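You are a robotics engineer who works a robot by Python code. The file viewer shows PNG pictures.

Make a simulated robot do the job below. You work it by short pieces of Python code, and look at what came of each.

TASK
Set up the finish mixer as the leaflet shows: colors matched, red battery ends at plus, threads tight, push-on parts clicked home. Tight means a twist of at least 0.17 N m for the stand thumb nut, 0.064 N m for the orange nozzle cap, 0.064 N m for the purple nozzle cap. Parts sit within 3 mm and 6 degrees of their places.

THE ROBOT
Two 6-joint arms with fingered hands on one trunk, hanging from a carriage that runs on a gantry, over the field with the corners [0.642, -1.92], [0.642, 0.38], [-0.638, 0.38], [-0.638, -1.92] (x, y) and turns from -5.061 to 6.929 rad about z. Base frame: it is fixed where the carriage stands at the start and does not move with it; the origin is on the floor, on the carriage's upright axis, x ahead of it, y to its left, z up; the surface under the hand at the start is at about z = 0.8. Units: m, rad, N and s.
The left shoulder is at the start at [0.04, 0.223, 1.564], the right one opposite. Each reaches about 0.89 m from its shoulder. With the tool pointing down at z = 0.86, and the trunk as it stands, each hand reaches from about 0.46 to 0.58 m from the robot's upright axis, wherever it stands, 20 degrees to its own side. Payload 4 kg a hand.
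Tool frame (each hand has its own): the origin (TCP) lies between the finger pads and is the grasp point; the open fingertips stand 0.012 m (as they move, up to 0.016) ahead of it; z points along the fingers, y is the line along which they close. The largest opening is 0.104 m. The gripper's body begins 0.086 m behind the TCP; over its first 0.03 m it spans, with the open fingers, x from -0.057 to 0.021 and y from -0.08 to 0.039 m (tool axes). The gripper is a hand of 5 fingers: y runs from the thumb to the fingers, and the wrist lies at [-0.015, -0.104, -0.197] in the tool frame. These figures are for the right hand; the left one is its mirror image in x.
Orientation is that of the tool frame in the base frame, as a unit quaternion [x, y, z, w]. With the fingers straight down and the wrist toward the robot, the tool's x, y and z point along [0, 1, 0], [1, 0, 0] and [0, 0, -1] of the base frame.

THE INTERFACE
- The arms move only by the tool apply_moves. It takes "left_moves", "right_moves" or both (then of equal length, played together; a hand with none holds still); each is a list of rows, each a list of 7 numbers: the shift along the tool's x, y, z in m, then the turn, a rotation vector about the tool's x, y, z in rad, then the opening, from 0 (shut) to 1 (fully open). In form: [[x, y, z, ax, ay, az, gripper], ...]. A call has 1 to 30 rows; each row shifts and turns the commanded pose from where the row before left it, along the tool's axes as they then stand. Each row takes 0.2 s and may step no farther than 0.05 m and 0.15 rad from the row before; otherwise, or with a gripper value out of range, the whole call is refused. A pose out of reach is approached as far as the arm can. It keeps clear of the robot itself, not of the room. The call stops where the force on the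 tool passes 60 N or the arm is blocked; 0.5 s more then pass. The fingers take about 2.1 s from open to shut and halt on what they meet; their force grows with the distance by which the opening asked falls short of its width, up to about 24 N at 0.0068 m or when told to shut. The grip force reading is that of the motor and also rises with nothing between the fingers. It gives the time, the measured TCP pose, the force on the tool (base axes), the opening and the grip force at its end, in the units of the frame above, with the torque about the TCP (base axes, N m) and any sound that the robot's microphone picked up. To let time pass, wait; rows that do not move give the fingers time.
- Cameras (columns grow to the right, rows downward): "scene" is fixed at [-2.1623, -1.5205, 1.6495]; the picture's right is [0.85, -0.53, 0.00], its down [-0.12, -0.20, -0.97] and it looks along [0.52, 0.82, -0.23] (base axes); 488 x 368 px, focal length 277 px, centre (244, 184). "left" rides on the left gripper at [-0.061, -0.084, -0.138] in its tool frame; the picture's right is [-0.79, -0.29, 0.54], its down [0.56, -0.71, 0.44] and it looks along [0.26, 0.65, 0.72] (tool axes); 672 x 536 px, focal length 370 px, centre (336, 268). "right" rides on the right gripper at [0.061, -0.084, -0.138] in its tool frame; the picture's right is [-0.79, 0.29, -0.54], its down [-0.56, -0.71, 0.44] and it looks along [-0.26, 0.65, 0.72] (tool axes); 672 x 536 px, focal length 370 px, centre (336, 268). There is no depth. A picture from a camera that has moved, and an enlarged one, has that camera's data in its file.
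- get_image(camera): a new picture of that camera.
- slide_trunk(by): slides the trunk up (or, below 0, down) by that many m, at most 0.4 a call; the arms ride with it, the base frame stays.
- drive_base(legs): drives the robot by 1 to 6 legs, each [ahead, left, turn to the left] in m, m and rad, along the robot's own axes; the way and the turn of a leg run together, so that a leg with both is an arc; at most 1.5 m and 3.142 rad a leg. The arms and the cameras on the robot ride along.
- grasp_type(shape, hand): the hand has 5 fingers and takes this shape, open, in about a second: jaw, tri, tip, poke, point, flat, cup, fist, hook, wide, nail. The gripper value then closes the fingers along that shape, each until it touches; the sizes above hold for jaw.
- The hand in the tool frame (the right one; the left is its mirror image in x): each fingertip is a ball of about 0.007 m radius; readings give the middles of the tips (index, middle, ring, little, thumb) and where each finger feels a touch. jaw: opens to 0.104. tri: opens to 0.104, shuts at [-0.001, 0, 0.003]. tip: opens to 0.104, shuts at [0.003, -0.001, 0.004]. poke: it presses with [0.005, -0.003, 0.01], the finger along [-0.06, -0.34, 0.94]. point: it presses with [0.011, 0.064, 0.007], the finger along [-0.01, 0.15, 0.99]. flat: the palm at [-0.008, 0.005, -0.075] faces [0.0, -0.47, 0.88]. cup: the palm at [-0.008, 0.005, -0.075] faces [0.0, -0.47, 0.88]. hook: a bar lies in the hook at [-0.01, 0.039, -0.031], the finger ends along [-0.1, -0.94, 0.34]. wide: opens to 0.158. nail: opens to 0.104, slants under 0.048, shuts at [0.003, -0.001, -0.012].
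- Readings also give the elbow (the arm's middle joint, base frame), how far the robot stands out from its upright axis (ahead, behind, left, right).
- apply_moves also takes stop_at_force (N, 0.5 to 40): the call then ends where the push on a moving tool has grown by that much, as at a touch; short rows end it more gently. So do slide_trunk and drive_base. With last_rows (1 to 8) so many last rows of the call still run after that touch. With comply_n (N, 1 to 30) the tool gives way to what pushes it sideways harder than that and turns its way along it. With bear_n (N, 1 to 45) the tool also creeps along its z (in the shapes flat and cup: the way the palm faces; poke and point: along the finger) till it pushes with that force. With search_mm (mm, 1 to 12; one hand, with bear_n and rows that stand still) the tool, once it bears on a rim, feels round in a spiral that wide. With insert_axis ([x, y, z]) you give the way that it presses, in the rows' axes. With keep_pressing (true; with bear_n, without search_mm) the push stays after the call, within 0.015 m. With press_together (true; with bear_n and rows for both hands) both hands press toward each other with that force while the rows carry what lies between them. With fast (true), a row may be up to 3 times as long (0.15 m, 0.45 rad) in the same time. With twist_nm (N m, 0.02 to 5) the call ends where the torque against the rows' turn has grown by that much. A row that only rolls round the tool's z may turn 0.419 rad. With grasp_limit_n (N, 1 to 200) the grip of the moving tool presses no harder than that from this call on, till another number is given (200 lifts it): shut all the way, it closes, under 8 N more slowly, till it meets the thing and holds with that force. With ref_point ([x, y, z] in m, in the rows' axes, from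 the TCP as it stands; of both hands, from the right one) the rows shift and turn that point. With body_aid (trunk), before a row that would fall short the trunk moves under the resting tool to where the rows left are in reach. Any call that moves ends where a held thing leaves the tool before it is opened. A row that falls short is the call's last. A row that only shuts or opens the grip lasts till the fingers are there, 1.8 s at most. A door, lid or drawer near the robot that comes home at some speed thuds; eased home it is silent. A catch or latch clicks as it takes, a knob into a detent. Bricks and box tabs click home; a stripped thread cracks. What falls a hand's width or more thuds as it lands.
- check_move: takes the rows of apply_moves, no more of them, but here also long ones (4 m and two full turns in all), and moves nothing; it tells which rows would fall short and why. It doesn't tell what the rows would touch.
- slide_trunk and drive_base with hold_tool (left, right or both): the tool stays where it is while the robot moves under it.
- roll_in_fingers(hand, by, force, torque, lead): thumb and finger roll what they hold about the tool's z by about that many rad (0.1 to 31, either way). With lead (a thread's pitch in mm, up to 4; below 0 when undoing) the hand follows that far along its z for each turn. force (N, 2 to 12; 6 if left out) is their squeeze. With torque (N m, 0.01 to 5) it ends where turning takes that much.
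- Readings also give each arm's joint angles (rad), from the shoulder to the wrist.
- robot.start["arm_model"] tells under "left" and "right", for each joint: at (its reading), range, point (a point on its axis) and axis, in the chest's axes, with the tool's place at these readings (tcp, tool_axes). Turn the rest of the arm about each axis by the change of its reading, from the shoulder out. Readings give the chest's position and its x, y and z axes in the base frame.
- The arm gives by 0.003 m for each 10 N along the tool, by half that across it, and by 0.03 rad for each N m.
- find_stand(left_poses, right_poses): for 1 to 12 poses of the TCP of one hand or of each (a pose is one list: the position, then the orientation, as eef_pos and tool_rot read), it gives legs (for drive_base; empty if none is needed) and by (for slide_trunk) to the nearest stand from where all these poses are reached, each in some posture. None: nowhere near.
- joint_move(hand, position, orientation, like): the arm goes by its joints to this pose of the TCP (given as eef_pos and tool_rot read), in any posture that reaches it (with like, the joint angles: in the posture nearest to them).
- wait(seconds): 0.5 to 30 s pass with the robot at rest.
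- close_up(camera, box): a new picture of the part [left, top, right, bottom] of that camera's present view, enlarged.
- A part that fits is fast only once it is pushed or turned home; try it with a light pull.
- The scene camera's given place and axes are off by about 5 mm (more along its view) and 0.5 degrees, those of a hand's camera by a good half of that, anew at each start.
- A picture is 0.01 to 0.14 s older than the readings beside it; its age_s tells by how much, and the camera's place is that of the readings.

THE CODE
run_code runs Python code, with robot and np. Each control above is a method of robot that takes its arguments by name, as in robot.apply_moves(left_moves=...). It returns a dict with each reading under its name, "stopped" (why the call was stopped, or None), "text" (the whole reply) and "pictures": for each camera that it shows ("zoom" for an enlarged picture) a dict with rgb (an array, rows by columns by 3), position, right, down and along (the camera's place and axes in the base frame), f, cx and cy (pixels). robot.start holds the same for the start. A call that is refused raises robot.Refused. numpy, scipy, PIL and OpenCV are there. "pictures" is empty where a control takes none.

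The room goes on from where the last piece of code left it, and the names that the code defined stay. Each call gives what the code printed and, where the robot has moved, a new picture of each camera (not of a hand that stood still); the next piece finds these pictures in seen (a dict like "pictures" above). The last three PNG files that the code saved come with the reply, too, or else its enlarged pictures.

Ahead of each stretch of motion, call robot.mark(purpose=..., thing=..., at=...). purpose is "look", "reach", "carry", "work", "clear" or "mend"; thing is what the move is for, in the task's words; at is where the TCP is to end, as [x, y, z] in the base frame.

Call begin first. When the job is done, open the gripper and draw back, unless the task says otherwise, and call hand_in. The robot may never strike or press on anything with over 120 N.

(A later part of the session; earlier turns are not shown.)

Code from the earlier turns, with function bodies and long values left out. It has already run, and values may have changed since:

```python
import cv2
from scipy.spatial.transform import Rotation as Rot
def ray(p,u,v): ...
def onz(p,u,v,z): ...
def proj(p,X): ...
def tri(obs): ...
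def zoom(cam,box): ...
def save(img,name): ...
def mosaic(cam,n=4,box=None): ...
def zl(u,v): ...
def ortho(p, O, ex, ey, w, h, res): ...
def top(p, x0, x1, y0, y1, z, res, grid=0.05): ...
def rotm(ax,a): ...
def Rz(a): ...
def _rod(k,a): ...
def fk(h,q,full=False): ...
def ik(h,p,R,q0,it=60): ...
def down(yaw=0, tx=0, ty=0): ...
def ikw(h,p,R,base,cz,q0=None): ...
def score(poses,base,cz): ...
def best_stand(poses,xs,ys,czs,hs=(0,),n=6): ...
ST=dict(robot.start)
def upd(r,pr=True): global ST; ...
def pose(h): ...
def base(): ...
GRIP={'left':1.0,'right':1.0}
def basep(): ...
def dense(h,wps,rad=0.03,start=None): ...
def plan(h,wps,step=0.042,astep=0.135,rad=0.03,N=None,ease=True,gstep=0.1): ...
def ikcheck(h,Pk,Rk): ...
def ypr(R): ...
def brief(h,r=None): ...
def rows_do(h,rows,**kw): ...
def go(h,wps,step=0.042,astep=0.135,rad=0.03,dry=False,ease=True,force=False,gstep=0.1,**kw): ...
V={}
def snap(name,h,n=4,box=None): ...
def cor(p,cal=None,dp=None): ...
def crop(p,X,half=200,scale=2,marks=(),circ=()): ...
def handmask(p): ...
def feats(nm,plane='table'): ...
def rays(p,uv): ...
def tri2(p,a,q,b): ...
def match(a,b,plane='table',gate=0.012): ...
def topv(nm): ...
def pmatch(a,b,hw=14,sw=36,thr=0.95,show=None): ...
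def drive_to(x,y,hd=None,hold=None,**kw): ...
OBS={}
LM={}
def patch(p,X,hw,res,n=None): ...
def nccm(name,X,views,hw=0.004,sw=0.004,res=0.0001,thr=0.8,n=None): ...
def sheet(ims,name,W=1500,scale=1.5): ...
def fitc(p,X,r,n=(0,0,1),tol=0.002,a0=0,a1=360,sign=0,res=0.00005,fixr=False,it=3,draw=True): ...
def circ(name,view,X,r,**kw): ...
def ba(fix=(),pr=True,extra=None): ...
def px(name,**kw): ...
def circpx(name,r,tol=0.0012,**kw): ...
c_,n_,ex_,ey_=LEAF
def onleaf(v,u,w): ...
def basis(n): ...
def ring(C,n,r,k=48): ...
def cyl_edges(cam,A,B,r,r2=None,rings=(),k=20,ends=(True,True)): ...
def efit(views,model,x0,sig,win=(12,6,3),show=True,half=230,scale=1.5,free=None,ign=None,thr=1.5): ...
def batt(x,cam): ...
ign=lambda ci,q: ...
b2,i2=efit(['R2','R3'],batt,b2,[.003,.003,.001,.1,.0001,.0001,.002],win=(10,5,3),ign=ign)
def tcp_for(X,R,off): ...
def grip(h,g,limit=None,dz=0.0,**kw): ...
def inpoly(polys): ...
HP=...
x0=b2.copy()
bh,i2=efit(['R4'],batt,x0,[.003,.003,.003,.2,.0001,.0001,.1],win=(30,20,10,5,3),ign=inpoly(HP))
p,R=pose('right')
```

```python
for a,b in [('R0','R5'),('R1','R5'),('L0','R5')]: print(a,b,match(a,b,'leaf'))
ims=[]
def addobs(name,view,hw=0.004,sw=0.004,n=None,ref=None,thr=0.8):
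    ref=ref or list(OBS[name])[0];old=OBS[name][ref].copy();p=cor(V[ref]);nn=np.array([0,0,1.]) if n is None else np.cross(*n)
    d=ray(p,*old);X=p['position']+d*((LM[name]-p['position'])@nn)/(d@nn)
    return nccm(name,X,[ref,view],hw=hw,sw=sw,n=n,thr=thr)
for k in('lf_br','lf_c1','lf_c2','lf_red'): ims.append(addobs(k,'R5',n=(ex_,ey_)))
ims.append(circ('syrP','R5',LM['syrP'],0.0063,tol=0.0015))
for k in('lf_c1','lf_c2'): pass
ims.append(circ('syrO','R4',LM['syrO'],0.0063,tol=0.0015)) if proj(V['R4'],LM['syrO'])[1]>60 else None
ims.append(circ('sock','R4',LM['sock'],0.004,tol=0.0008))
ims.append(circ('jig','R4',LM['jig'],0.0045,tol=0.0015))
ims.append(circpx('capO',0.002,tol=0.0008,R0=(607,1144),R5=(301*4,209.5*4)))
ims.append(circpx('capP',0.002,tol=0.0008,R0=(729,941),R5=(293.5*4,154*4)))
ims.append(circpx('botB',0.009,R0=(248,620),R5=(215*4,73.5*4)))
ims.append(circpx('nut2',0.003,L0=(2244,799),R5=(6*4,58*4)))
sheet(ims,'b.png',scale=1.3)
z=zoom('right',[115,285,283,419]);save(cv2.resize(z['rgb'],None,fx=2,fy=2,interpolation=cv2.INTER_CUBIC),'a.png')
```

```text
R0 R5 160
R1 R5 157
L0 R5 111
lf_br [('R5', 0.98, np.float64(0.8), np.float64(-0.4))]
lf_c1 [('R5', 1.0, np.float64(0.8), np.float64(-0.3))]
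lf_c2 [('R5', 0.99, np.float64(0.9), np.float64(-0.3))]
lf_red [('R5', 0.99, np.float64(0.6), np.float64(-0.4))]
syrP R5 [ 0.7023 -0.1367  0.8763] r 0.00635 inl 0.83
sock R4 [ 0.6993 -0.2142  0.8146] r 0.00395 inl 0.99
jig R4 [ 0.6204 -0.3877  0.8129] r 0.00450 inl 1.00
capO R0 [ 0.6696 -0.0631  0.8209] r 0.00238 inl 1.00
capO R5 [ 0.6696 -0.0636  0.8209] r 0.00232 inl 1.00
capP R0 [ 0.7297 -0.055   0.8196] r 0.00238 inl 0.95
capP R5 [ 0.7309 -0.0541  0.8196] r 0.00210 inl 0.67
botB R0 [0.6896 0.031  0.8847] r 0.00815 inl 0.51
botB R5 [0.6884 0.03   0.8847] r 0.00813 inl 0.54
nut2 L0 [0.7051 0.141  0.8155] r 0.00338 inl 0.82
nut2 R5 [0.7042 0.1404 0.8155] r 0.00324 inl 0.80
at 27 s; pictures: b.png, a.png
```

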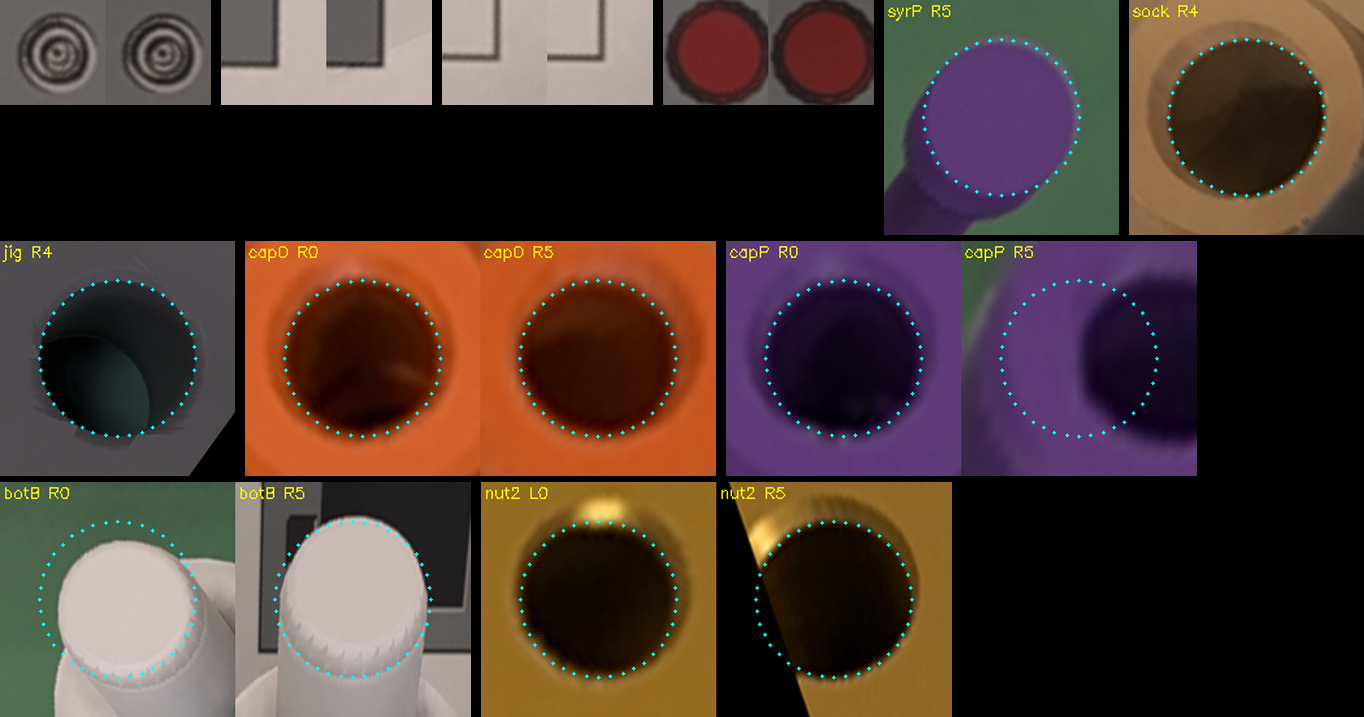

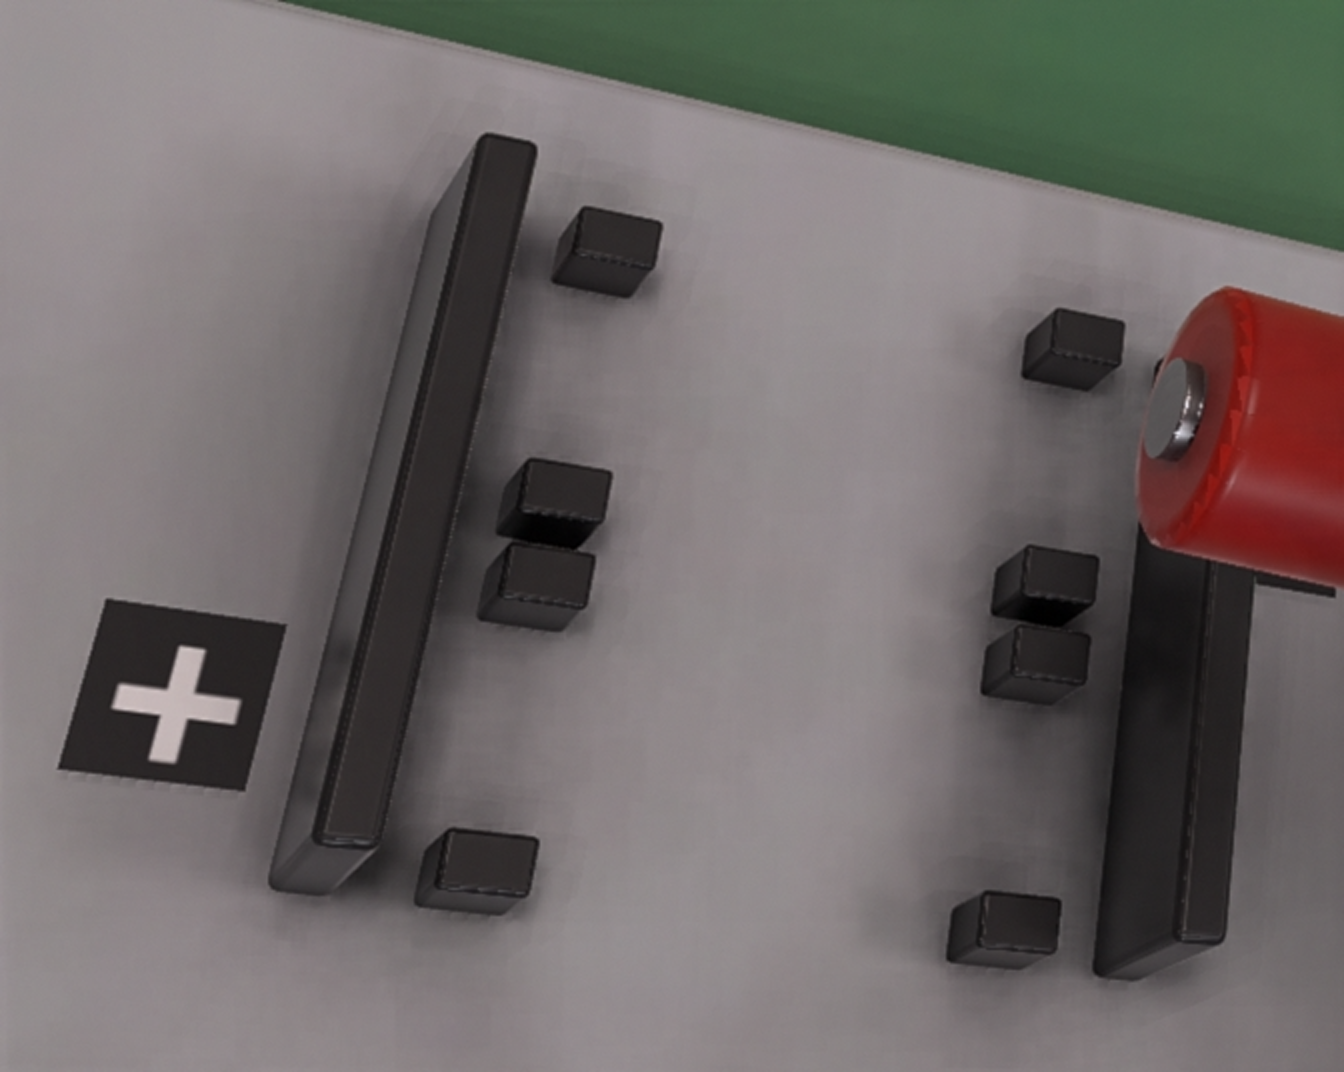

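```python
ims=[]
ims.append(circ('capP','R5',[0.7309,-0.0562,0.8196],0.0023,tol=0.0008))
OBS.pop('botB')
p=cor(V['R2']);print('ball r',31.3/p['f']*np.linalg.norm(LM['ball']-p['position'])*np.cos(0.25))
px('ball',R4=(347.6*4,150.4*4))
ims.append(crop(V['R4'],OBS['ball']['R4'],60,1.5));cv2.drawMarker(ims[-1],(90,90),(0,255,255))
ims.append(nccm('plFR',[0.5765,-0.0675,0.81],['R5','R0','R1'],hw=0.003,sw=0.004,thr=0.9))
def zp(Xs,cs): return [(Xs['ball'][2]-0.8053)/0.0005]
ba(extra=zp)
sheet(ims,'b.png',scale=1.3)
Z5=dict(z,h='right',n=4,tp=V['R5']['tp'],tR=V['R5']['tR'],dp=V['R5']['dp']);V['Z5']=Z5
c5=cor(Z5)
for nm,u,v,zz in [('label',176,702,0.81),('wallL base near out',270,885,0.81),('wallR base near in',1094,972,0.81),('wallL far base out',432,212,0.81)]:
    print(nm,onz(c5,u/2,v/2,zz))
def vert(p,ub,vb,ut,vt,z0):
    B=onz(p,ub,vb,z0);d=ray(p,ut,vt);t=((B-p['position'])[:2]@d[:2])/(d[:2]@d[:2]);return B,p['position']+d*t
print(vert(c5,1094/2,972/2,1174/2,940/2,0.81))
print(vert(c5,948/2,960/2,975/2,930/2,0.81))
```

```text
capP R5 [ 0.7308 -0.0565  0.8196] r 0.00231 inl 0.99
ball r 0.006244754780938018
ball [ 0.7862 -0.2508  0.806 ] [0.09 0.32 0.51 0.73]
plFR [('R0', 0.96, np.float64(-2.4), np.float64(0.3)), ('R1', 0.95, np.float64(-2.3), np.float64(0.8))]
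cost 46.32645420149386 
left [ 2.254   1.2644 -1.3317 -3.2788 -0.3306  6.3107] sd [0.9108 1.0042 1.0328 1.6035 1.5433 1.5257] 
right [-2.6704  1.1544  1.7066 -0.8611  2.3051  1.6829] sd [0.7041 0.6782 0.6367 1.2965 1.2766 1.6268]
trayFR [ 0.7231 -0.301   0.8067] [0.03 0.03]
lf_br [ 0.7776 -0.0748  0.8294] [0.04 0.04 0.04 0.04 0.03]
lf_c1 [ 0.7731 -0.0841  0.8216] [0.09 0.04 0.03 0.06 0.03]
lf_c2 [ 0.7673 -0.09    0.8115] [0.1  0.04 0.05 0.11 0.07]
lf_red [ 0.7776 -0.0543  0.8293] [0.03 0.08 0.02 0.05]
syrO [ 0.7002 -0.1751  0.8759] [0.04 0.04 0.  ]
syrP [ 0.7011 -0.1351  0.8762] [0.07 0.03 0.05]
sock [ 0.6992 -0.2151  0.8144] [0.2  0.13 0.04 0.04]
ball [ 0.7862 -0.2506  0.8053] [0.14 0.1  0.09 0.08]
foot [ 0.9544 -0.1004  0.8037] [0.05 0.05]
trayNL [ 0.6248 -0.1077  0.8066] [0.12 0.12]
rib0n [ 0.7119 -0.2506  0.8099] [0.24 0.24]
jig [ 0.6206 -0.3883  0.8125] [0.1  0.11 0.07]
capO [ 0.6694 -0.063   0.8203] [0. 0.]
capP [ 0.7285 -0.0551  0.8206] [0. 0.]
nut2 [0.7069 0.1419 0.8118] [0.07 0.07]
plFR [ 0.5752 -0.0655  0.8124] [0.11 0.16 0.05]
L0 [ 0.11 -0.16  0.04  0.19 -0.15 -0.64]
L2 [-0.09  0.21 -0.01 -0.27  0.06  0.37]
R0 [-0.68 -0.06  0.21  0.87  0.22 -0.15]
R1 [ 0.1  -0.1  -0.26 -0.85  0.14  0.18]
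R2 [ 0.28 -0.01 -0.19 -0.11 -0.02 -0.35]
R3 [-0.18  0.52  0.56  1.07 -0.09  0.26]
R4 [ 0.2  -0.51  0.05  0.    0.06 -0.24]
R5 [ 0.26  0.11 -0.4  -0.25  0.58  0.25]
label [0.5275 0.026  0.81  ]
wallL base near out [0.5166 0.0179 0.81  ]
wallR base near in [ 0.5156 -0.0391  0.81  ]
wallL far base out [0.5646 0.0172 0.81  ]
(array([ 0.5156, -0.0391,  0.81  ]), array([ 0.5154, -0.0392,  0.8247]))
(array([ 0.5156, -0.0279,  0.81  ]), array([ 0.5164, -0.0274,  0.8167]))
at 27 s; pictures: b.png
```

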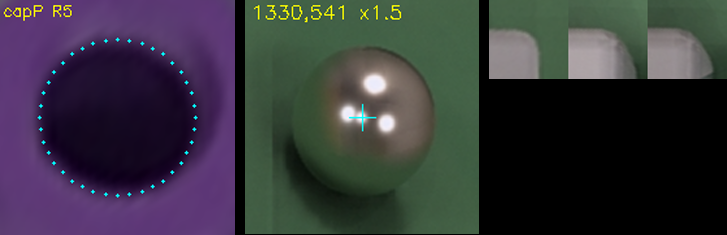

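```python
OBS.pop('plFR')
def zp(Xs,cs): return [(Xs['ball'][2]-0.8061)/0.0004]
ba(extra=zp,pr=False);Z5['dp']=V['R5']['dp']
def box_edges(cam,C,R,hs,k=5,bottom=True):
    C=np.array(C,float);hs=np.array(hs,float);cl=R.T@(cam-C);P=[];T=[]
    for a in range(3):
        b,c=(a+1)%3,(a+2)%3
        for sb in(1,-1):
            for sc in(1,-1):
                if not(cl[b]*sb>hs[b] or cl[c]*sc>hs[c]): continue
                if not bottom and((b==2 and sb<0)or(c==2 and sc<0)): continue
                kk=max(2,int(hs[a]*2/0.0015)) if k is None else k
                q=np.zeros((kk,3));q[:,a]=np.linspace(-0.7,0.7,kk)*hs[a];q[:,b]=sb*hs[b];q[:,c]=sc*hs[c]
                P.append(C+q@R.T);T.append(np.tile(R[:,a],(kk,1)))
    return np.vstack(P),np.vstack(T)
def holder(x,cam):
    cx,cy,z0,th,a,t,l,h,b,bl,bw,hb,s,w=x;R=Rz(th);C=np.array([cx,cy,z0]);E=[]
    for sg in(1,-1):
        E.append(box_edges(cam,C+R@[0,sg*(a+t/2),h/2],R,[l,t/2,h/2],k=10))
        for s1 in(1,-1):
            for s2 in(1,-1): E.append(box_edges(cam,C+R@[s1*s+s2*(w+bw/2),sg*b,hb/2],R,[bw/2,bl/2,hb/2],k=3))
    return np.vstack([e[0] for e in E]),np.vstack([e[1] for e in E])
x0=[0.5398,-0.0123,0.811,np.radians(-0.7),0.0262,0.0035,0.0245,0.0148,0.018,0.006,0.004,0.006,0.0125,0.0073]
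sg=[.002,.002,.002,.02,.001,.001,.001,.001,.001,.001,.001,.001,.001,.001]
def ignH(ci,q):
    if ci==0: return inpoly([[[565,270],[575,185],[612,138],[700,150],[700,300]]])(0,q)
    return q[:,0]<3
hx,ih=efit(['Z5','R0'],holder,x0,sg,win=(8,5,3),ign=ignH);print(hx*1e3)
p,R=pose('right');x0=bh.copy();x0[:3]=p+R@[0.0026,-0.0023,0.005];x0[3]=np.radians(90.5)
bh,i2=efit(['R5'],batt,x0,[.003,.003,.001,.2,.0001,.0001,.1],win=(20,10,5,3),ign=inpoly(HP));print(bh,np.degrees(bh[[3,6]]))
print('in tool',R.T@(bh[:3]-p),ypr(R))
sheet(ih+i2,'a.png',scale=1.2)
```

```text
cost 45.19160196101685 
left [ 2.1672  1.3007 -1.835  -3.4902 -0.5499  6.3175] sd [0.9112 1.0043 1.0146 1.606  1.543  1.5275] 
right [-2.7358  1.2732  1.087  -0.8851  2.0637  1.735 ] sd [0.7072 0.6792 0.5893 1.3027 1.2805 1.6298]
[539.0963 -12.0999 813.9095 -17.2319  26.2084   3.7895  24.0313  15.0552  18.064    5.8081   3.8008   6.4084  12.5938   7.6648]
[ 0.5264 -0.0357  0.8916  1.4797  0.0491  0.0069 -0.0519] [84.7812 -2.9724]
in tool [ 0.0023 -0.0035  0.0033] [-21.5078  -0.1894  -0.1289]
at 27 s; pictures: a.png
```

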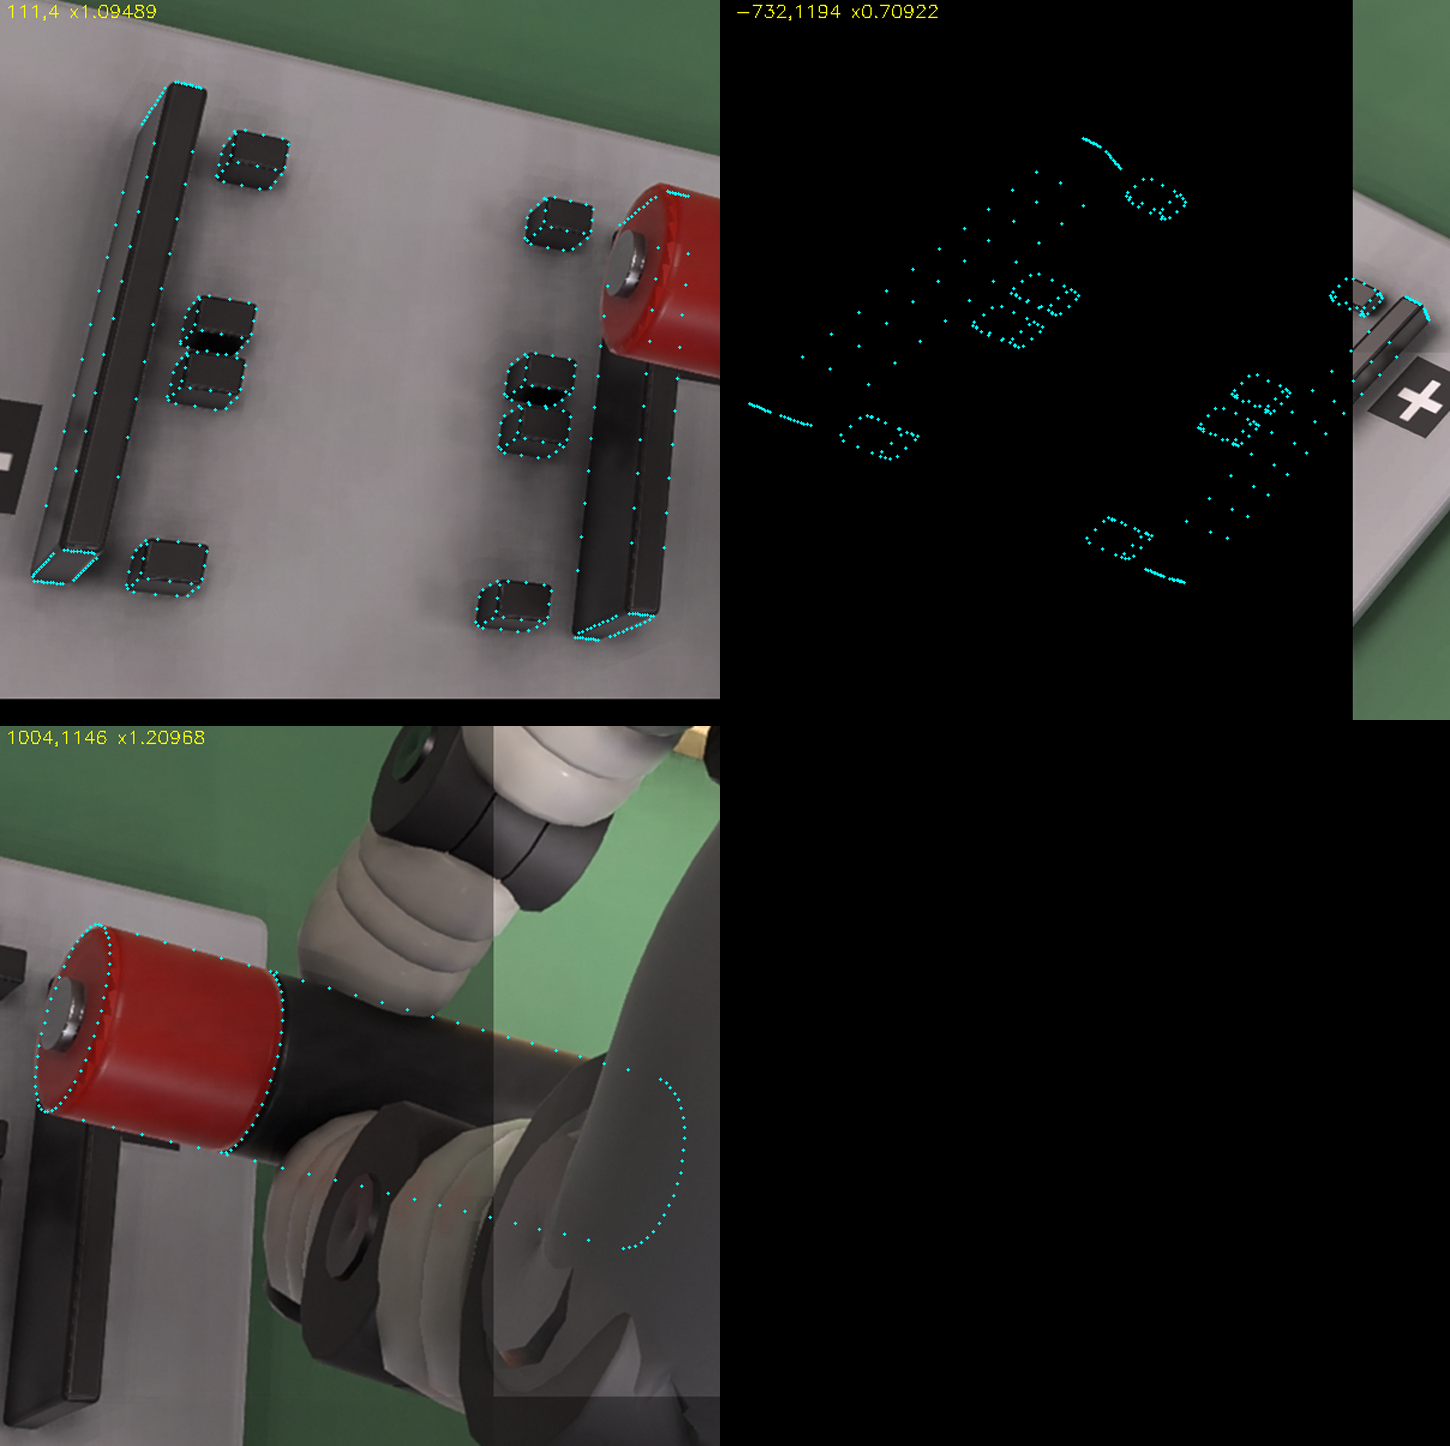

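```python
boff=np.array([0.002,-0.0026,0.0044])
R=down(-17.5);T=tcp_for([0.5265,-0.0124,0.8395],R,boff);print(T)
robot.mark(purpose='carry',thing='first battery',at=list(T-[0,0,0.019]))
go('right',[(T+[0,0,0.015],R),(T,R)],rad=0.015,step=0.025)
snap('R6','right')
p,R=pose('right');x0=bh.copy();x0[:3]=p+R@[0.0018,-0.0028,0.0044];x0[3]=np.radians(89)
bh,i2=efit(['R6'],batt,x0,[.003,.003,.0002,.2,.0001,.0003,.1],win=(14,8,5,3),ign=inpoly(HP));print(bh,np.degrees(bh[[3,6]]))
print('in tool',R.T@(bh[:3]-p),ypr(R))
save(cv2.resize(V['R6']['rgb'][1000:1800,800:1700],None,fx=1.5,fy=1.5),'a.png')
sheet(i2,'c.png',scale=1)
```

```text
[ 0.5284 -0.0151  0.8439]
right t 27.4 pos [ 0.529  -0.0395  0.8946] ypr [-21.5  -0.2   0. ] F [-0.1, -0.1, 0.2] T [0.0, 0.02, -0.02] gap 0.008 gf 12.3
  | right_touch: [[0.0051, 0.0052, 0.0055], -, -, -, [0.0006, -0.0075, 0.0037]]
  | right hand out of reach, approached as far as the arm can: row 1 (row 1: the arm would meet the robot's body; short by 0.01 m and 0.017 rad)
  | right joints allow a turn about the tool's z of: [0.0, -2.269]
[ 0.5258 -0.0355  0.8903  1.4793  0.0492  0.0069 -0.0509] [84.7568 -2.9173]
in tool [ 0.0025 -0.0045  0.0043] [-21.508   -0.1591   0.0302]
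at 27 s; pictures: scene, a.png, c.png
```

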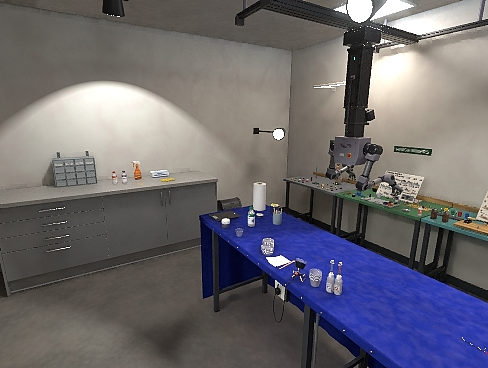

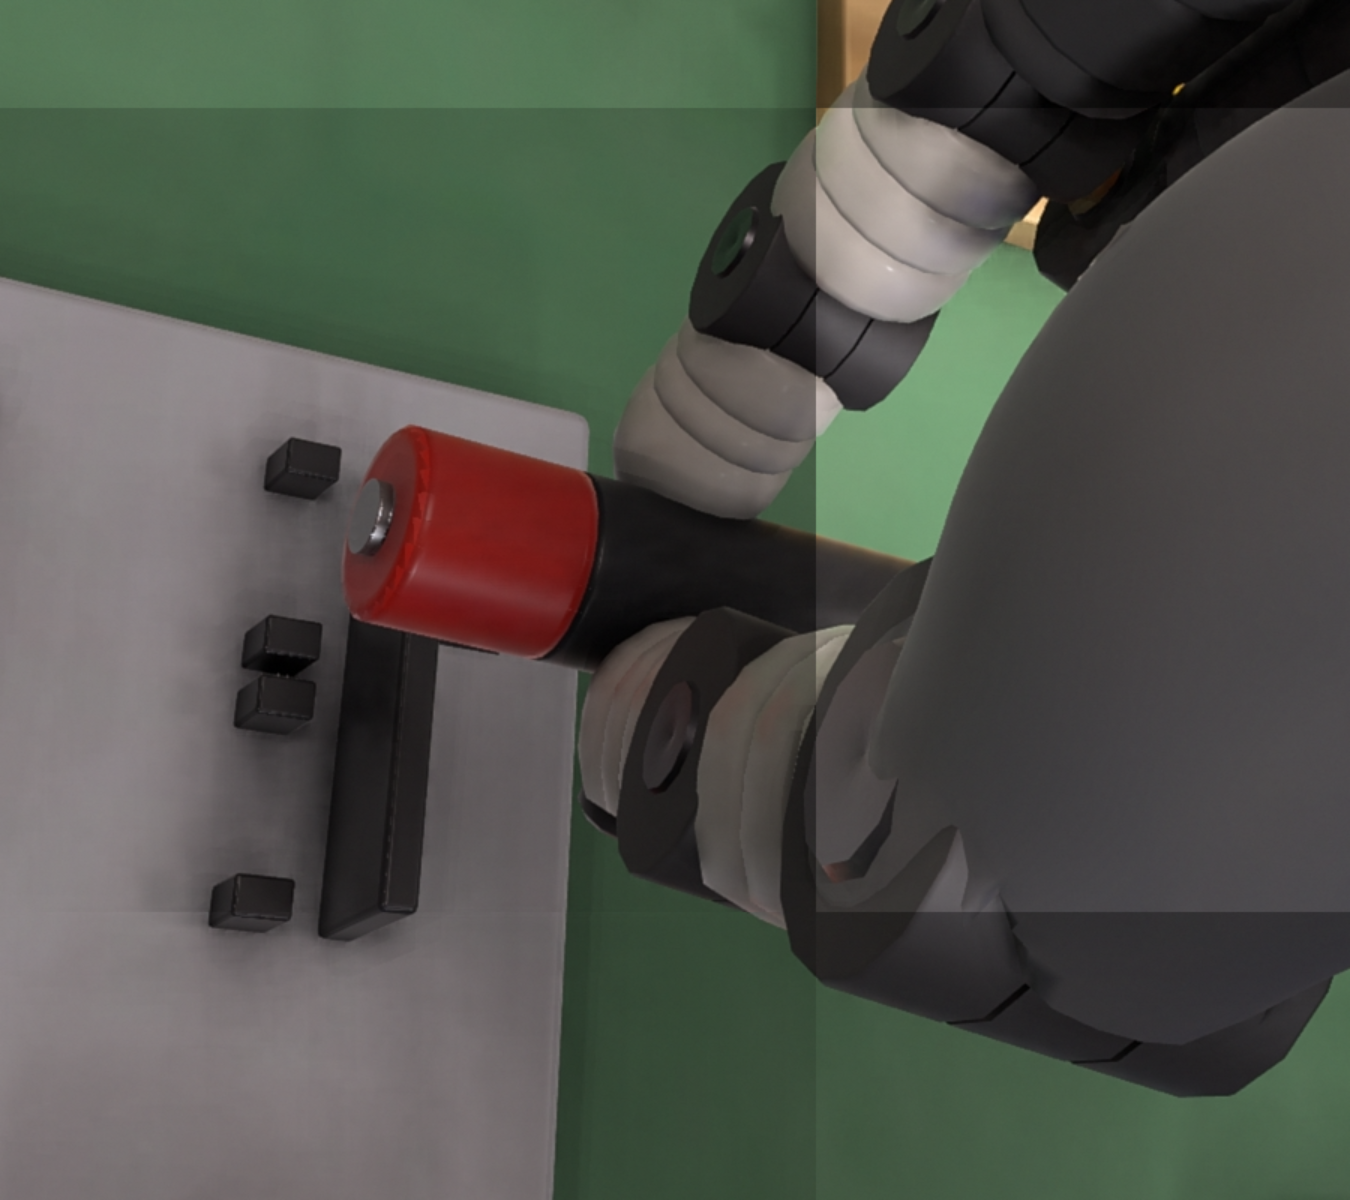

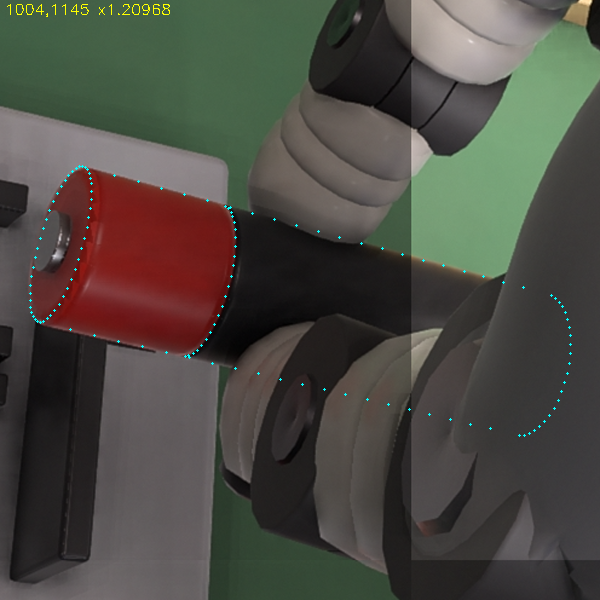

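```python
for k,p in V.items():
    T=p['tR'];print(k,T.T@(p['position']-p['tp']),T.T@p['right'],T.T@p['along'])
print(ST['right_joint angles'],ST['right_elbow'],basep())
def rel_row(h,P,R,g=None):
    p,R0_=pose(h);return [*map(float,R0_.T@(np.asarray(P)-p)),*map(float,Rot.from_matrix(R0_.T@R).as_rotvec()),GRIP[h] if g is None else g]
c=robot.check_move(right_moves=[rel_row('right',T_:=np.array([0.5284,-0.0151,0.8439]),down(-17.5))]);print(c)
print(robot.find_stand(right_poses=[[*T_,*Rot.from_matrix(down(-17.5)).as_quat()],[*(T_-[0,0,0.02]),*Rot.from_matrix(down(-17.5)).as_quat()]]))
```

```text
L0 [-0.0604 -0.0842 -0.1348] [-0.791  -0.2881  0.5399] [0.2556 0.6462 0.7191]
R0 [ 0.0621 -0.0836 -0.1374] [-0.7879  0.2876 -0.5446] [-0.2602  0.646   0.7176]
L1 [-0.0621 -0.0822 -0.1363] [-0.7896 -0.2896  0.5411] [0.2569 0.6448 0.7199]
R1 [ 0.0623 -0.0842 -0.1384] [-0.7889  0.2869 -0.5433] [-0.2594  0.6461  0.7179]
R2 [ 0.0607 -0.0854 -0.1377] [-0.7893  0.2893 -0.5417] [-0.256   0.6469  0.7184]
R3 [ 0.061  -0.0849 -0.1378] [-0.7887  0.2902 -0.5419] [-0.2555  0.6471  0.7183]
L2 [-0.0628 -0.0821 -0.1374] [-0.7886 -0.2917  0.5414] [0.2545 0.6467 0.7191]
R4 [ 0.0619 -0.0832 -0.1378] [-0.7904  0.2887 -0.5403] [-0.2562  0.6456  0.7195]
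R5 [ 0.0604 -0.0841 -0.139 ] [-0.7892  0.2887 -0.542 ] [-0.2562  0.6473  0.7179]
L3 [-0.0607 -0.0844 -0.1368] [-0.7885 -0.2908  0.5421] [0.2556 0.6468 0.7186]
Z5 [ 0.0604 -0.0841 -0.139 ] [-0.7892  0.2887 -0.542 ] [-0.2562  0.6473  0.7179]
R6 [ 0.0611 -0.0849 -0.1377] [-0.7885  0.2885 -0.5431] [-0.2576  0.647   0.7177]
[-0.204, -0.199, 0.0, 2.016, -0.386, -1.18, 0.298] [0.1275, 0.0666, 1.0378] ((np.float64(0.1265), np.float64(0.2224), np.float64(-0.0025999941413570957)), np.float64(1.3743))
{'stopped': None, 'text': "right hand would fall short: row 1 (row 1: the arm would meet the robot's body; short by 0.056 m and 0.07 rad; the last pose is in reach with the trunk moved by 0.05 m; with body_aid the robot looks for a place from which the rows are in reach)\nright fingertips at the last pose, as now bent (base frame): [[0.539, -0.012, 0.84], [0.524, -0.024, 0.903], [0.517, -0.04, 0.91], [0.509, -0.054, 0.915], [0.517, -0.012, 0.841]]", 'right hand would fall short': "row 1 (row 1: the arm would meet the robot's body; short by 0.056 m and 0.07 rad; the last pose is in reach with the trunk moved by 0.05 m; with body_aid the robot looks for a place from which the rows are in reach)", 'right fingertips at the last pose, as now bent (base frame)': [[0.539, -0.012, 0.84], [0.524, -0.024, 0.903], [0.517, -0.04, 0.91], [0.509, -0.054, 0.915], [0.517, -0.012, 0.841]], 'pictures': {}}
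{'stopped': None, 'text': 'legs: []\nby: 0.1', 'legs': [], 'by': 0.1, 'pictures': {}}
at 27 s; pictures: scene
```

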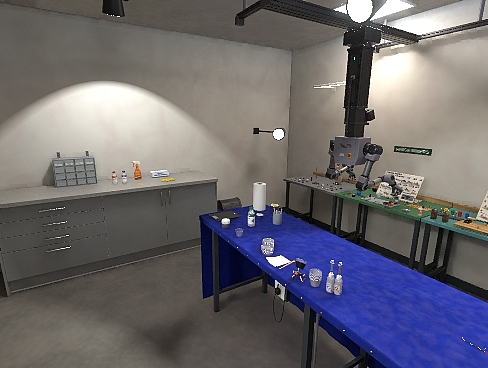

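```python
import re
def fkw(h,q):
    b,cz=basep();p,R=fk(h,q);Rb=Rz(b[2]);return Rb@p+np.array([b[0],b[1],cz]),Rb@R
def rows_from(h,poses):
    p,R=pose(h);rows=[]
    for P,Q in poses:
        rows.append([*map(float,R.T@(np.asarray(P)-p)),*map(float,Rot.from_matrix(R.T@Q).as_rotvec()),GRIP[h]]);p,R=np.asarray(P),Q
    return rows
qc=np.array(ST['right_joint angles'])
for q1 in(-0.5,-0.3,-0.1,0.1,0.3,0.5,0.7):
    qs=[qc+np.array([0,0.3,0,0,0,0,0])];q2s=np.arange(0.1,-0.41,-0.025)
    for q2 in q2s: qs.append(np.array([q1,q2,0,1.9-0.8*q1,-0.3,-1.15,0.2]))
    c=robot.check_move(right_moves=rows_from('right',[fkw('right',q) for q in qs]))
    s=c.get('right hand would fall short');m=re.search(r'\(row (\d+): ([^;]*)',s) if s else None
    print(q1,(round(q2s[int(m.group(1))-2],3),m.group(2)) if m else 'ok')
```

```text
-0.5 (np.float64(-0.2), "the arm would meet the robot's body")
-0.3 (np.float64(-0.2), "the arm would meet the robot's body")
-0.1 (np.float64(-0.225), "the arm would meet the robot's body")
0.1 (np.float64(-0.225), "the arm would meet the robot's body")
0.3 (np.float64(-0.225), "the arm would meet the robot's body")
0.5 (np.float64(-0.275), "the arm would meet the robot's body")
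0.7 (np.float64(-0.35), "the arm would meet the robot's body")
at 27 s; pictures: scene
```

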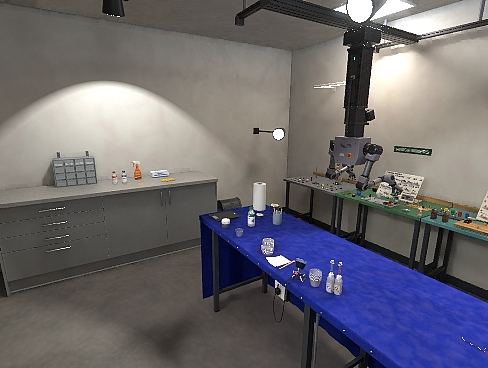

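```python
# nominal mounts from the averaged picture data
def mount_of(p): T=p['tR'];return T.T@(p['position']-p['tp']),T.T@np.stack([p['right'],p['down'],p['along']],1)
Mx=np.diag([-1.,1,1]);Rs_=[]
for k,p in V.items():
    if k=='Z5': continue
    t,A=mount_of(p)
    if p['h']=='left': A=Mx@A@Mx
    Rs_.append(A)
Am=Rot.from_matrix(np.array(Rs_)).mean().as_matrix()
MOUNT={'right':(np.array([0.0612,-0.0838,-0.1378]),Am),'left':(np.array([-0.0612,-0.0838,-0.1378]),Mx@Am@Mx)}
def fuse(p):
    t,A=MOUNT[p['h']];Rc=np.stack([p['right'],p['down'],p['along']],1)@A.T;Rc=Rot.from_matrix(Rc).as_matrix();pc=p['position']-Rc@t
    R=Rot.from_matrix(np.array([Rc,p['tR']])).mean().as_matrix();P=(pc+p['tp'])/2
    p['raw']=(p['tp'],p['tR'],pc,Rc);p['tp'],p['tR']=P,R;p['position']=P+R@t;p['right'],p['down'],p['along']=(R@A).T
for k,p in V.items():
    fuse(p);p.pop('dp',None)
def snap(name,h,n=4,box=None):
    p=mosaic(h,n,box);p['h']=h;p['n']=n
    if h!='scene':
        p['tp'],p['tR']=np.array(ST[h+'_eef_pos'],float),Rot.from_quat(ST[h+'_tool_rot']).as_matrix();p['tips']=np.array(ST[h+'_fingertips']);fuse(p)
    V[name]=p;return p
def intool(v):
    p=dict(V[v]);t,A=MOUNT[p['h']];p.update(tp=np.zeros(3),tR=np.eye(3),position=t,right=A[:,0],down=A[:,1],along=A[:,2],dp=np.zeros(6));q=cor(p);q['h']=None;return q
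_ik0=ik
def ik(h,p,R,q0,it=60):
    q,e,mar,sv=_ik0(h,p,R,q0,it);return q,e,min(mar,(q[1]+0.19+max(0,q[0]-0.35)*0.4)*2),sv
_go0=go
def go(h,wps,step=0.042,astep=0.135,rad=0.03,dry=False,ease=True,force=False,gstep=0.1,**kw):
    rows,Pk,Rk=plan(h,wps,step,astep,rad,ease=ease,gstep=gstep)
    e,mar,sv,q=ikcheck(h,Pk,Rk)
    s=robot.check_move(**{h+'_moves':rows[:30]}).get(h+' hand would fall short')
    if dry or e>2e-3 or mar<0.02 or s: print('rows',len(rows),'ik err %.4f margin %.2f sv %.3f'%(e,mar,sv),q.round(2),s)
    if dry: return rows
    if (e>2e-3 or s) and not force: raise RuntimeError('out of reach')
    for k in range(0,len(rows),30):
        r=rows_do(h,rows[k:k+30],**kw)
        if r['stopped']: break
    return r
ba(extra=zp,pr=False);V['Z5']['dp']=V['R5']['dp']
hx,ih=efit(['Z5','R0'],holder,hx,sg,win=(8,5,3),ign=ignH);print(hx*1e3)
def battT(x,cam): return batt(x,cam)
bt,i2=efit([intool('R6')],batt,[0.002,-0.003,0.0044,np.radians(-16),0.049,0.007,0],[.003,.003,.0002,.2,.0001,.0003,.1],win=(20,14,8,5,3),ign=inpoly(HP));print(bt,np.degrees(bt[[3,6]]))
robot.mark(purpose='carry',thing='first battery',at=[0.528,-0.015,0.825])
drive_to(0.11,0.285,hold='right')
R=down(-17.5);T=tcp_for([0.5265,-0.0124,0.8405],R,bt[:3]);print(T)
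go('right',[(T+[0,0,0.015],R),(T,R)],rad=0.015,step=0.025)
snap('R7','right')
save(cv2.resize(V['R7']['rgb'][1000:1800,800:1700],None,fx=1.5,fy=1.5),'a.png')
```

```text
cost 35.144271506689584 
left [ 1.3663  1.4122 -2.1998 -0.1618 -0.7432  2.8335] sd [0.9096 1.0061 1.015  1.6014 1.5348 1.5285] 
right [-3.0141  1.0209  0.8543 -1.1034  1.3533  0.2282] sd [0.7075 0.6819 0.5912 1.3047 1.2842 1.6294]
[538.996  -12.1816 813.6577 -16.2367  26.2442   3.7951  24.0444  15.0955  18.0868   5.7968   3.8031   6.4776  12.6036   7.6729]
[ 0.0025 -0.0035  0.0043 -0.2855  0.0491  0.0069  0.0507] [-16.3576   2.9032]
base [ 0.1096  0.2824 -0.0026] 1.3743 None L [0.6247 0.6348 0.9274] R [ 0.5282 -0.0395  0.8954]
[ 0.5291 -0.0158  0.8448]
right t 30.9 pos [ 0.5299 -0.0165  0.8441] ypr [-17.6  -0.2  -0.1] F [-0.5, 0.9, 0.4] T [-0.02, 0.01, -0.01] gap 0.008 gf 11.8
  | right_touch: [[0.0052, 0.0047, 0.0053], -, -, -, [0.0021, -0.0073, 0.0049]]
  | right joints allow a turn about the tool's z of: [2.094, -2.269]
at 31 s; pictures: scene, right, left, a.png
```

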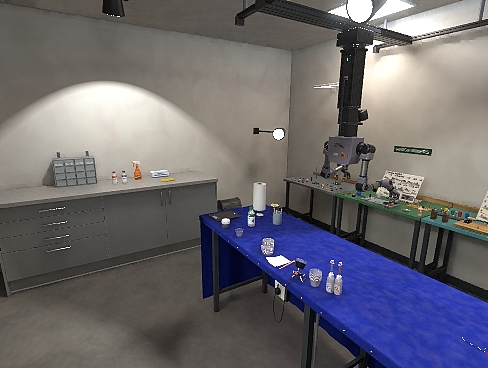

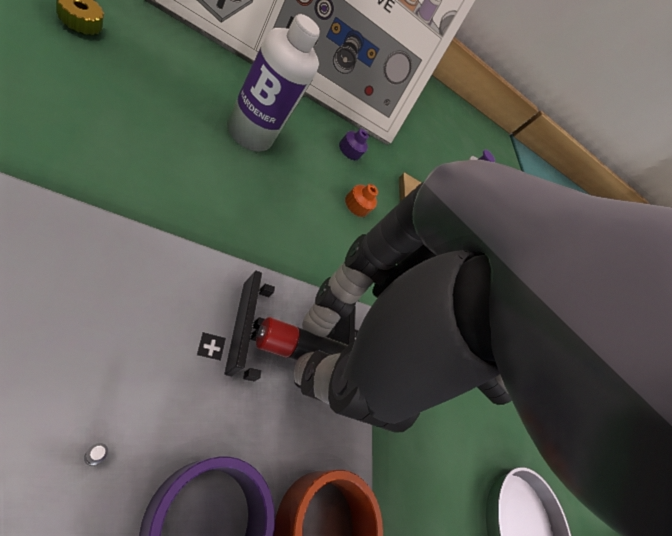

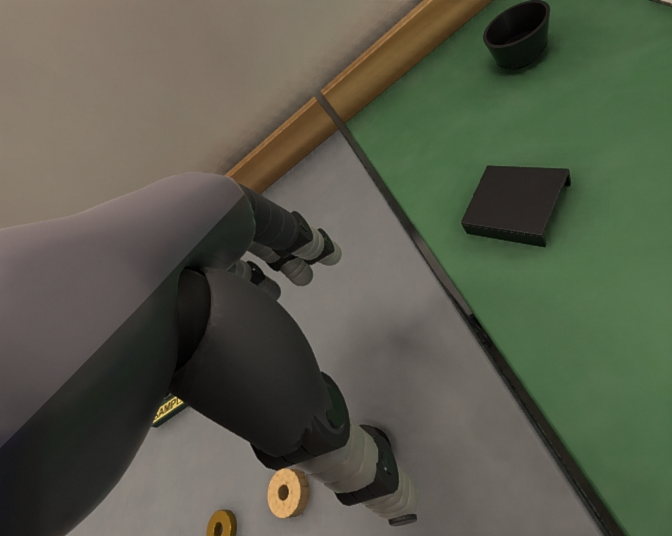

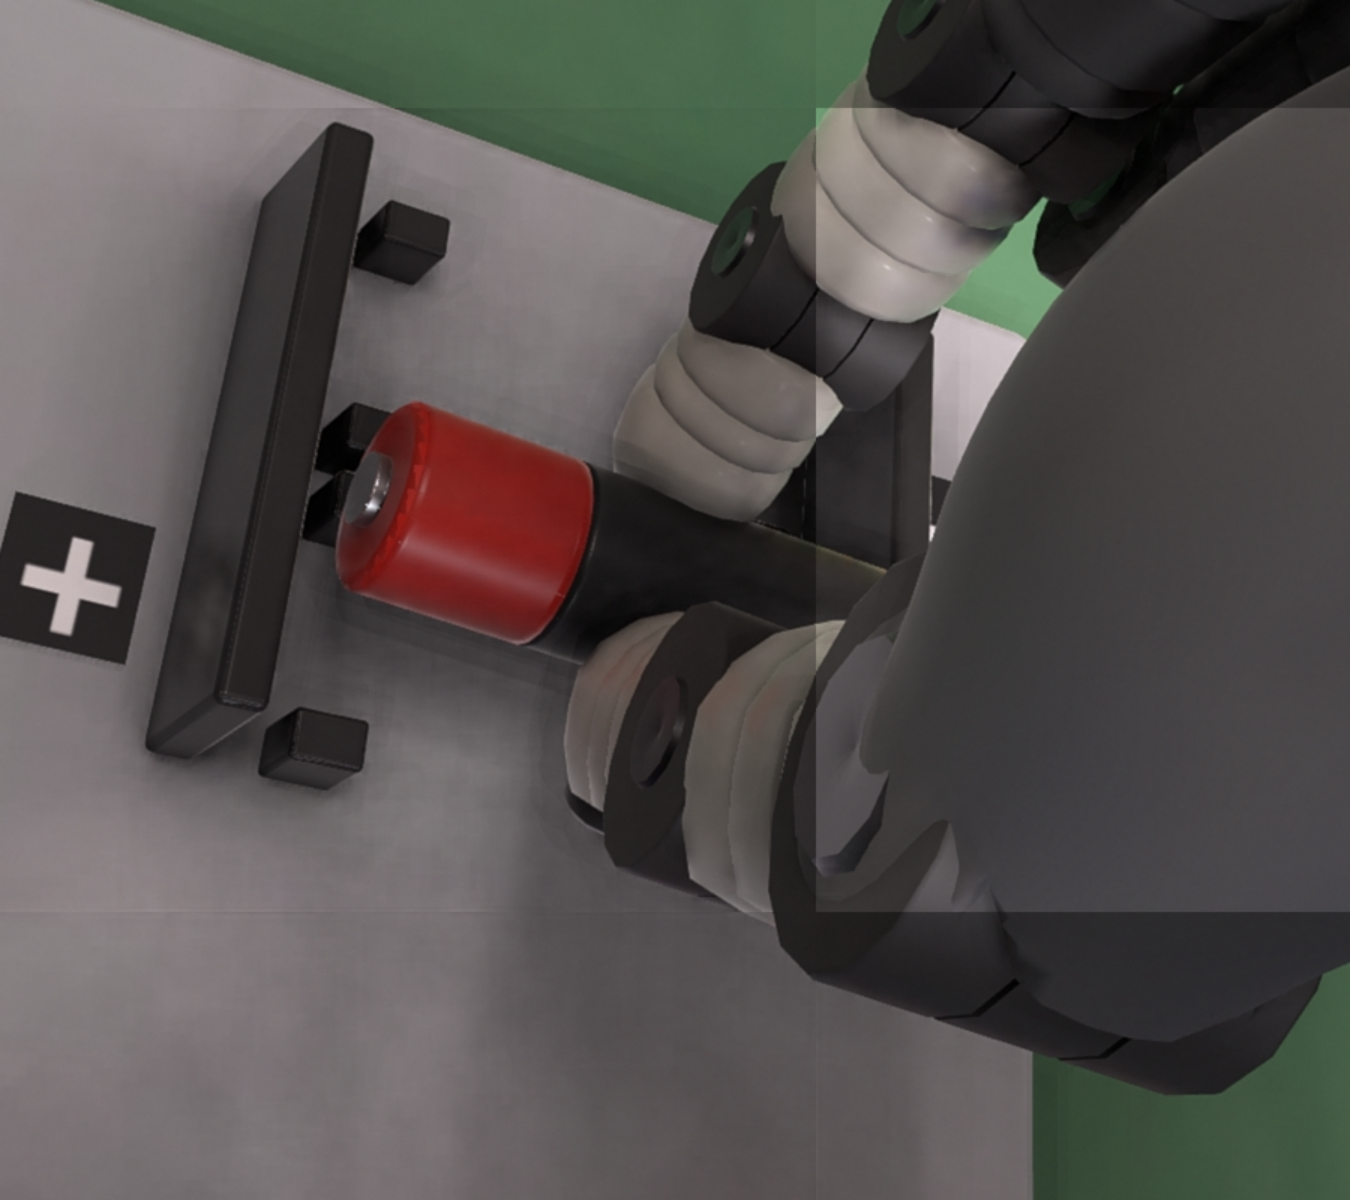

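```python
for a,b in [('R0','R7'),('R5','R7')]: print(a,b,match(a,b,'leaf'))
ims=[]
for k in('lf_br','lf_c1','lf_c2','lf_red'): ims.append(addobs(k,'R7',n=(ex_,ey_)))
ims.append(circ('capO','R7',LM['capO'],0.0023,tol=0.001));ims.append(circ('capP','R7',LM['capP'],0.0023,tol=0.001));ims.append(circ('nut2','R7',LM['nut2'],0.0033,tol=0.001))
ims.append(nccm('plusL',[0.5268,0.0258,0.8135],['R5','R7'],hw=0.007,sw=0.003))
ims.append(circ('ringP','R5',[0.460,0.0125,0.829],0.0215,tol=0.0015,a0=-90,a1=90));ims.append(circ('ringP','R7',[0.460,0.0125,0.829],0.0215,tol=0.0015,a0=-90,a1=90))
OBS.pop('ringP')
ba(extra=zp,pr=False);V['Z5']['dp']=V['R5']['dp'];print(LM['plusL'],V['R7']['dp']*1e3)
HP7=[[1180,1600],[1175,1480],[1215,1425],[1275,1400],[1330,1420],[1385,1410],[1420,1370],[1440,1250],[1700,1250],[1700,1700]]
HB7=[[1020,1380],[1070,1262],[1200,1300],[1240,1100],[1500,900],[1700,1250],[1700,1700],[1180,1600],[1150,1440]]
def ignH2(ci,q):
    if ci==0: return ignH(0,q)
    if ci==1: return ignH(1,q)
    return inpoly([HB7])(0,q)
hx,ih=efit(['Z5','R0','R7'],holder,hx,sg,win=(8,5,3),ign=ignH2);print(hx*1e3)
bt,i2=efit([intool('R7')],batt,[0.0025,-0.003,0.0047,np.radians(-12),0.049,0.007,0.05],[.003,.003,.0003,.2,.0001,.0003,.1],win=(20,14,8,5,3),ign=inpoly([HP7]));print(bt,np.degrees(bt[[3,6]]))
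def tpose(v):
    p=V[v];dp=p.get('dp',np.zeros(6));return p['tp']+dp[:3],Rot.from_rotvec(dp[3:]).as_matrix()@p['tR']
P,R=tpose('R7');print('batt world',P+R@bt[:3],'dir',R@[np.cos(bt[3])*np.cos(bt[6]),np.sin(bt[3])*np.cos(bt[6]),np.sin(bt[6])])
sheet(ih[2:]+i2+ims,'a.png',scale=1.1)
z=zoom('scene',[385,185,415,208]);save(cv2.resize(z['rgb'],None,fx=2,fy=2,interpolation=cv2.INTER_CUBIC),'b.png')
```

```text
R0 R7 54
R5 R7 58
lf_br [('R7', 0.98, np.float64(0.9), np.float64(-1.2))]
lf_c1 [('R7', 1.0, np.float64(0.9), np.float64(-1.2))]
lf_c2 [('R7', 0.98, np.float64(0.9), np.float64(-1.2))]
lf_red [('R7', 0.99, np.float64(0.8), np.float64(-1.3))]
capO R7 [ 0.6697 -0.0635  0.8207] r 0.00309 inl 0.55
capP R7 [ 0.729  -0.0557  0.821 ] r 0.00296 inl 0.72
nut2 R7 [0.7081 0.1418 0.8125] r 0.00324 inl 0.88
plusL [('R7', 1.0, np.float64(1.0), np.float64(-0.6))]
ringP R5 [0.4592 0.0114 0.829 ] r 0.02147 inl 0.51
ringP R7 [0.4618 0.0135 0.829 ] r 0.02088 inl 0.70
cost 57.93093175593508 
left [ 0.7993  1.7105 -1.775  -0.1464 -0.7972  2.7756] sd [0.8535 0.9448 0.9786 1.5943 1.4876 1.4896] 
right [-3.2949  1.4624  1.1988 -0.6434  1.6395 -0.2325] sd [0.6997 0.6474 0.5702 1.1958 1.2299 1.5333]
[0.5261 0.0258 0.8173] [ 0.0432  0.1882 -0.544   0.2709  1.6548  0.3982]
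[539.2298 -12.5653 813.4919 -17.6207  26.2158   3.7691  24.007   15.7799  18.0149   5.6013   3.7685   6.8646  12.5749   7.6844]
[ 0.0033 -0.0032  0.0047 -0.2369  0.049   0.0068  0.0067] [-13.573    0.3851]
batt world [ 0.5279 -0.0129  0.8389] dir [ 0.0698  0.9975 -0.0095]
at 31 s; pictures: a.png, b.png
```

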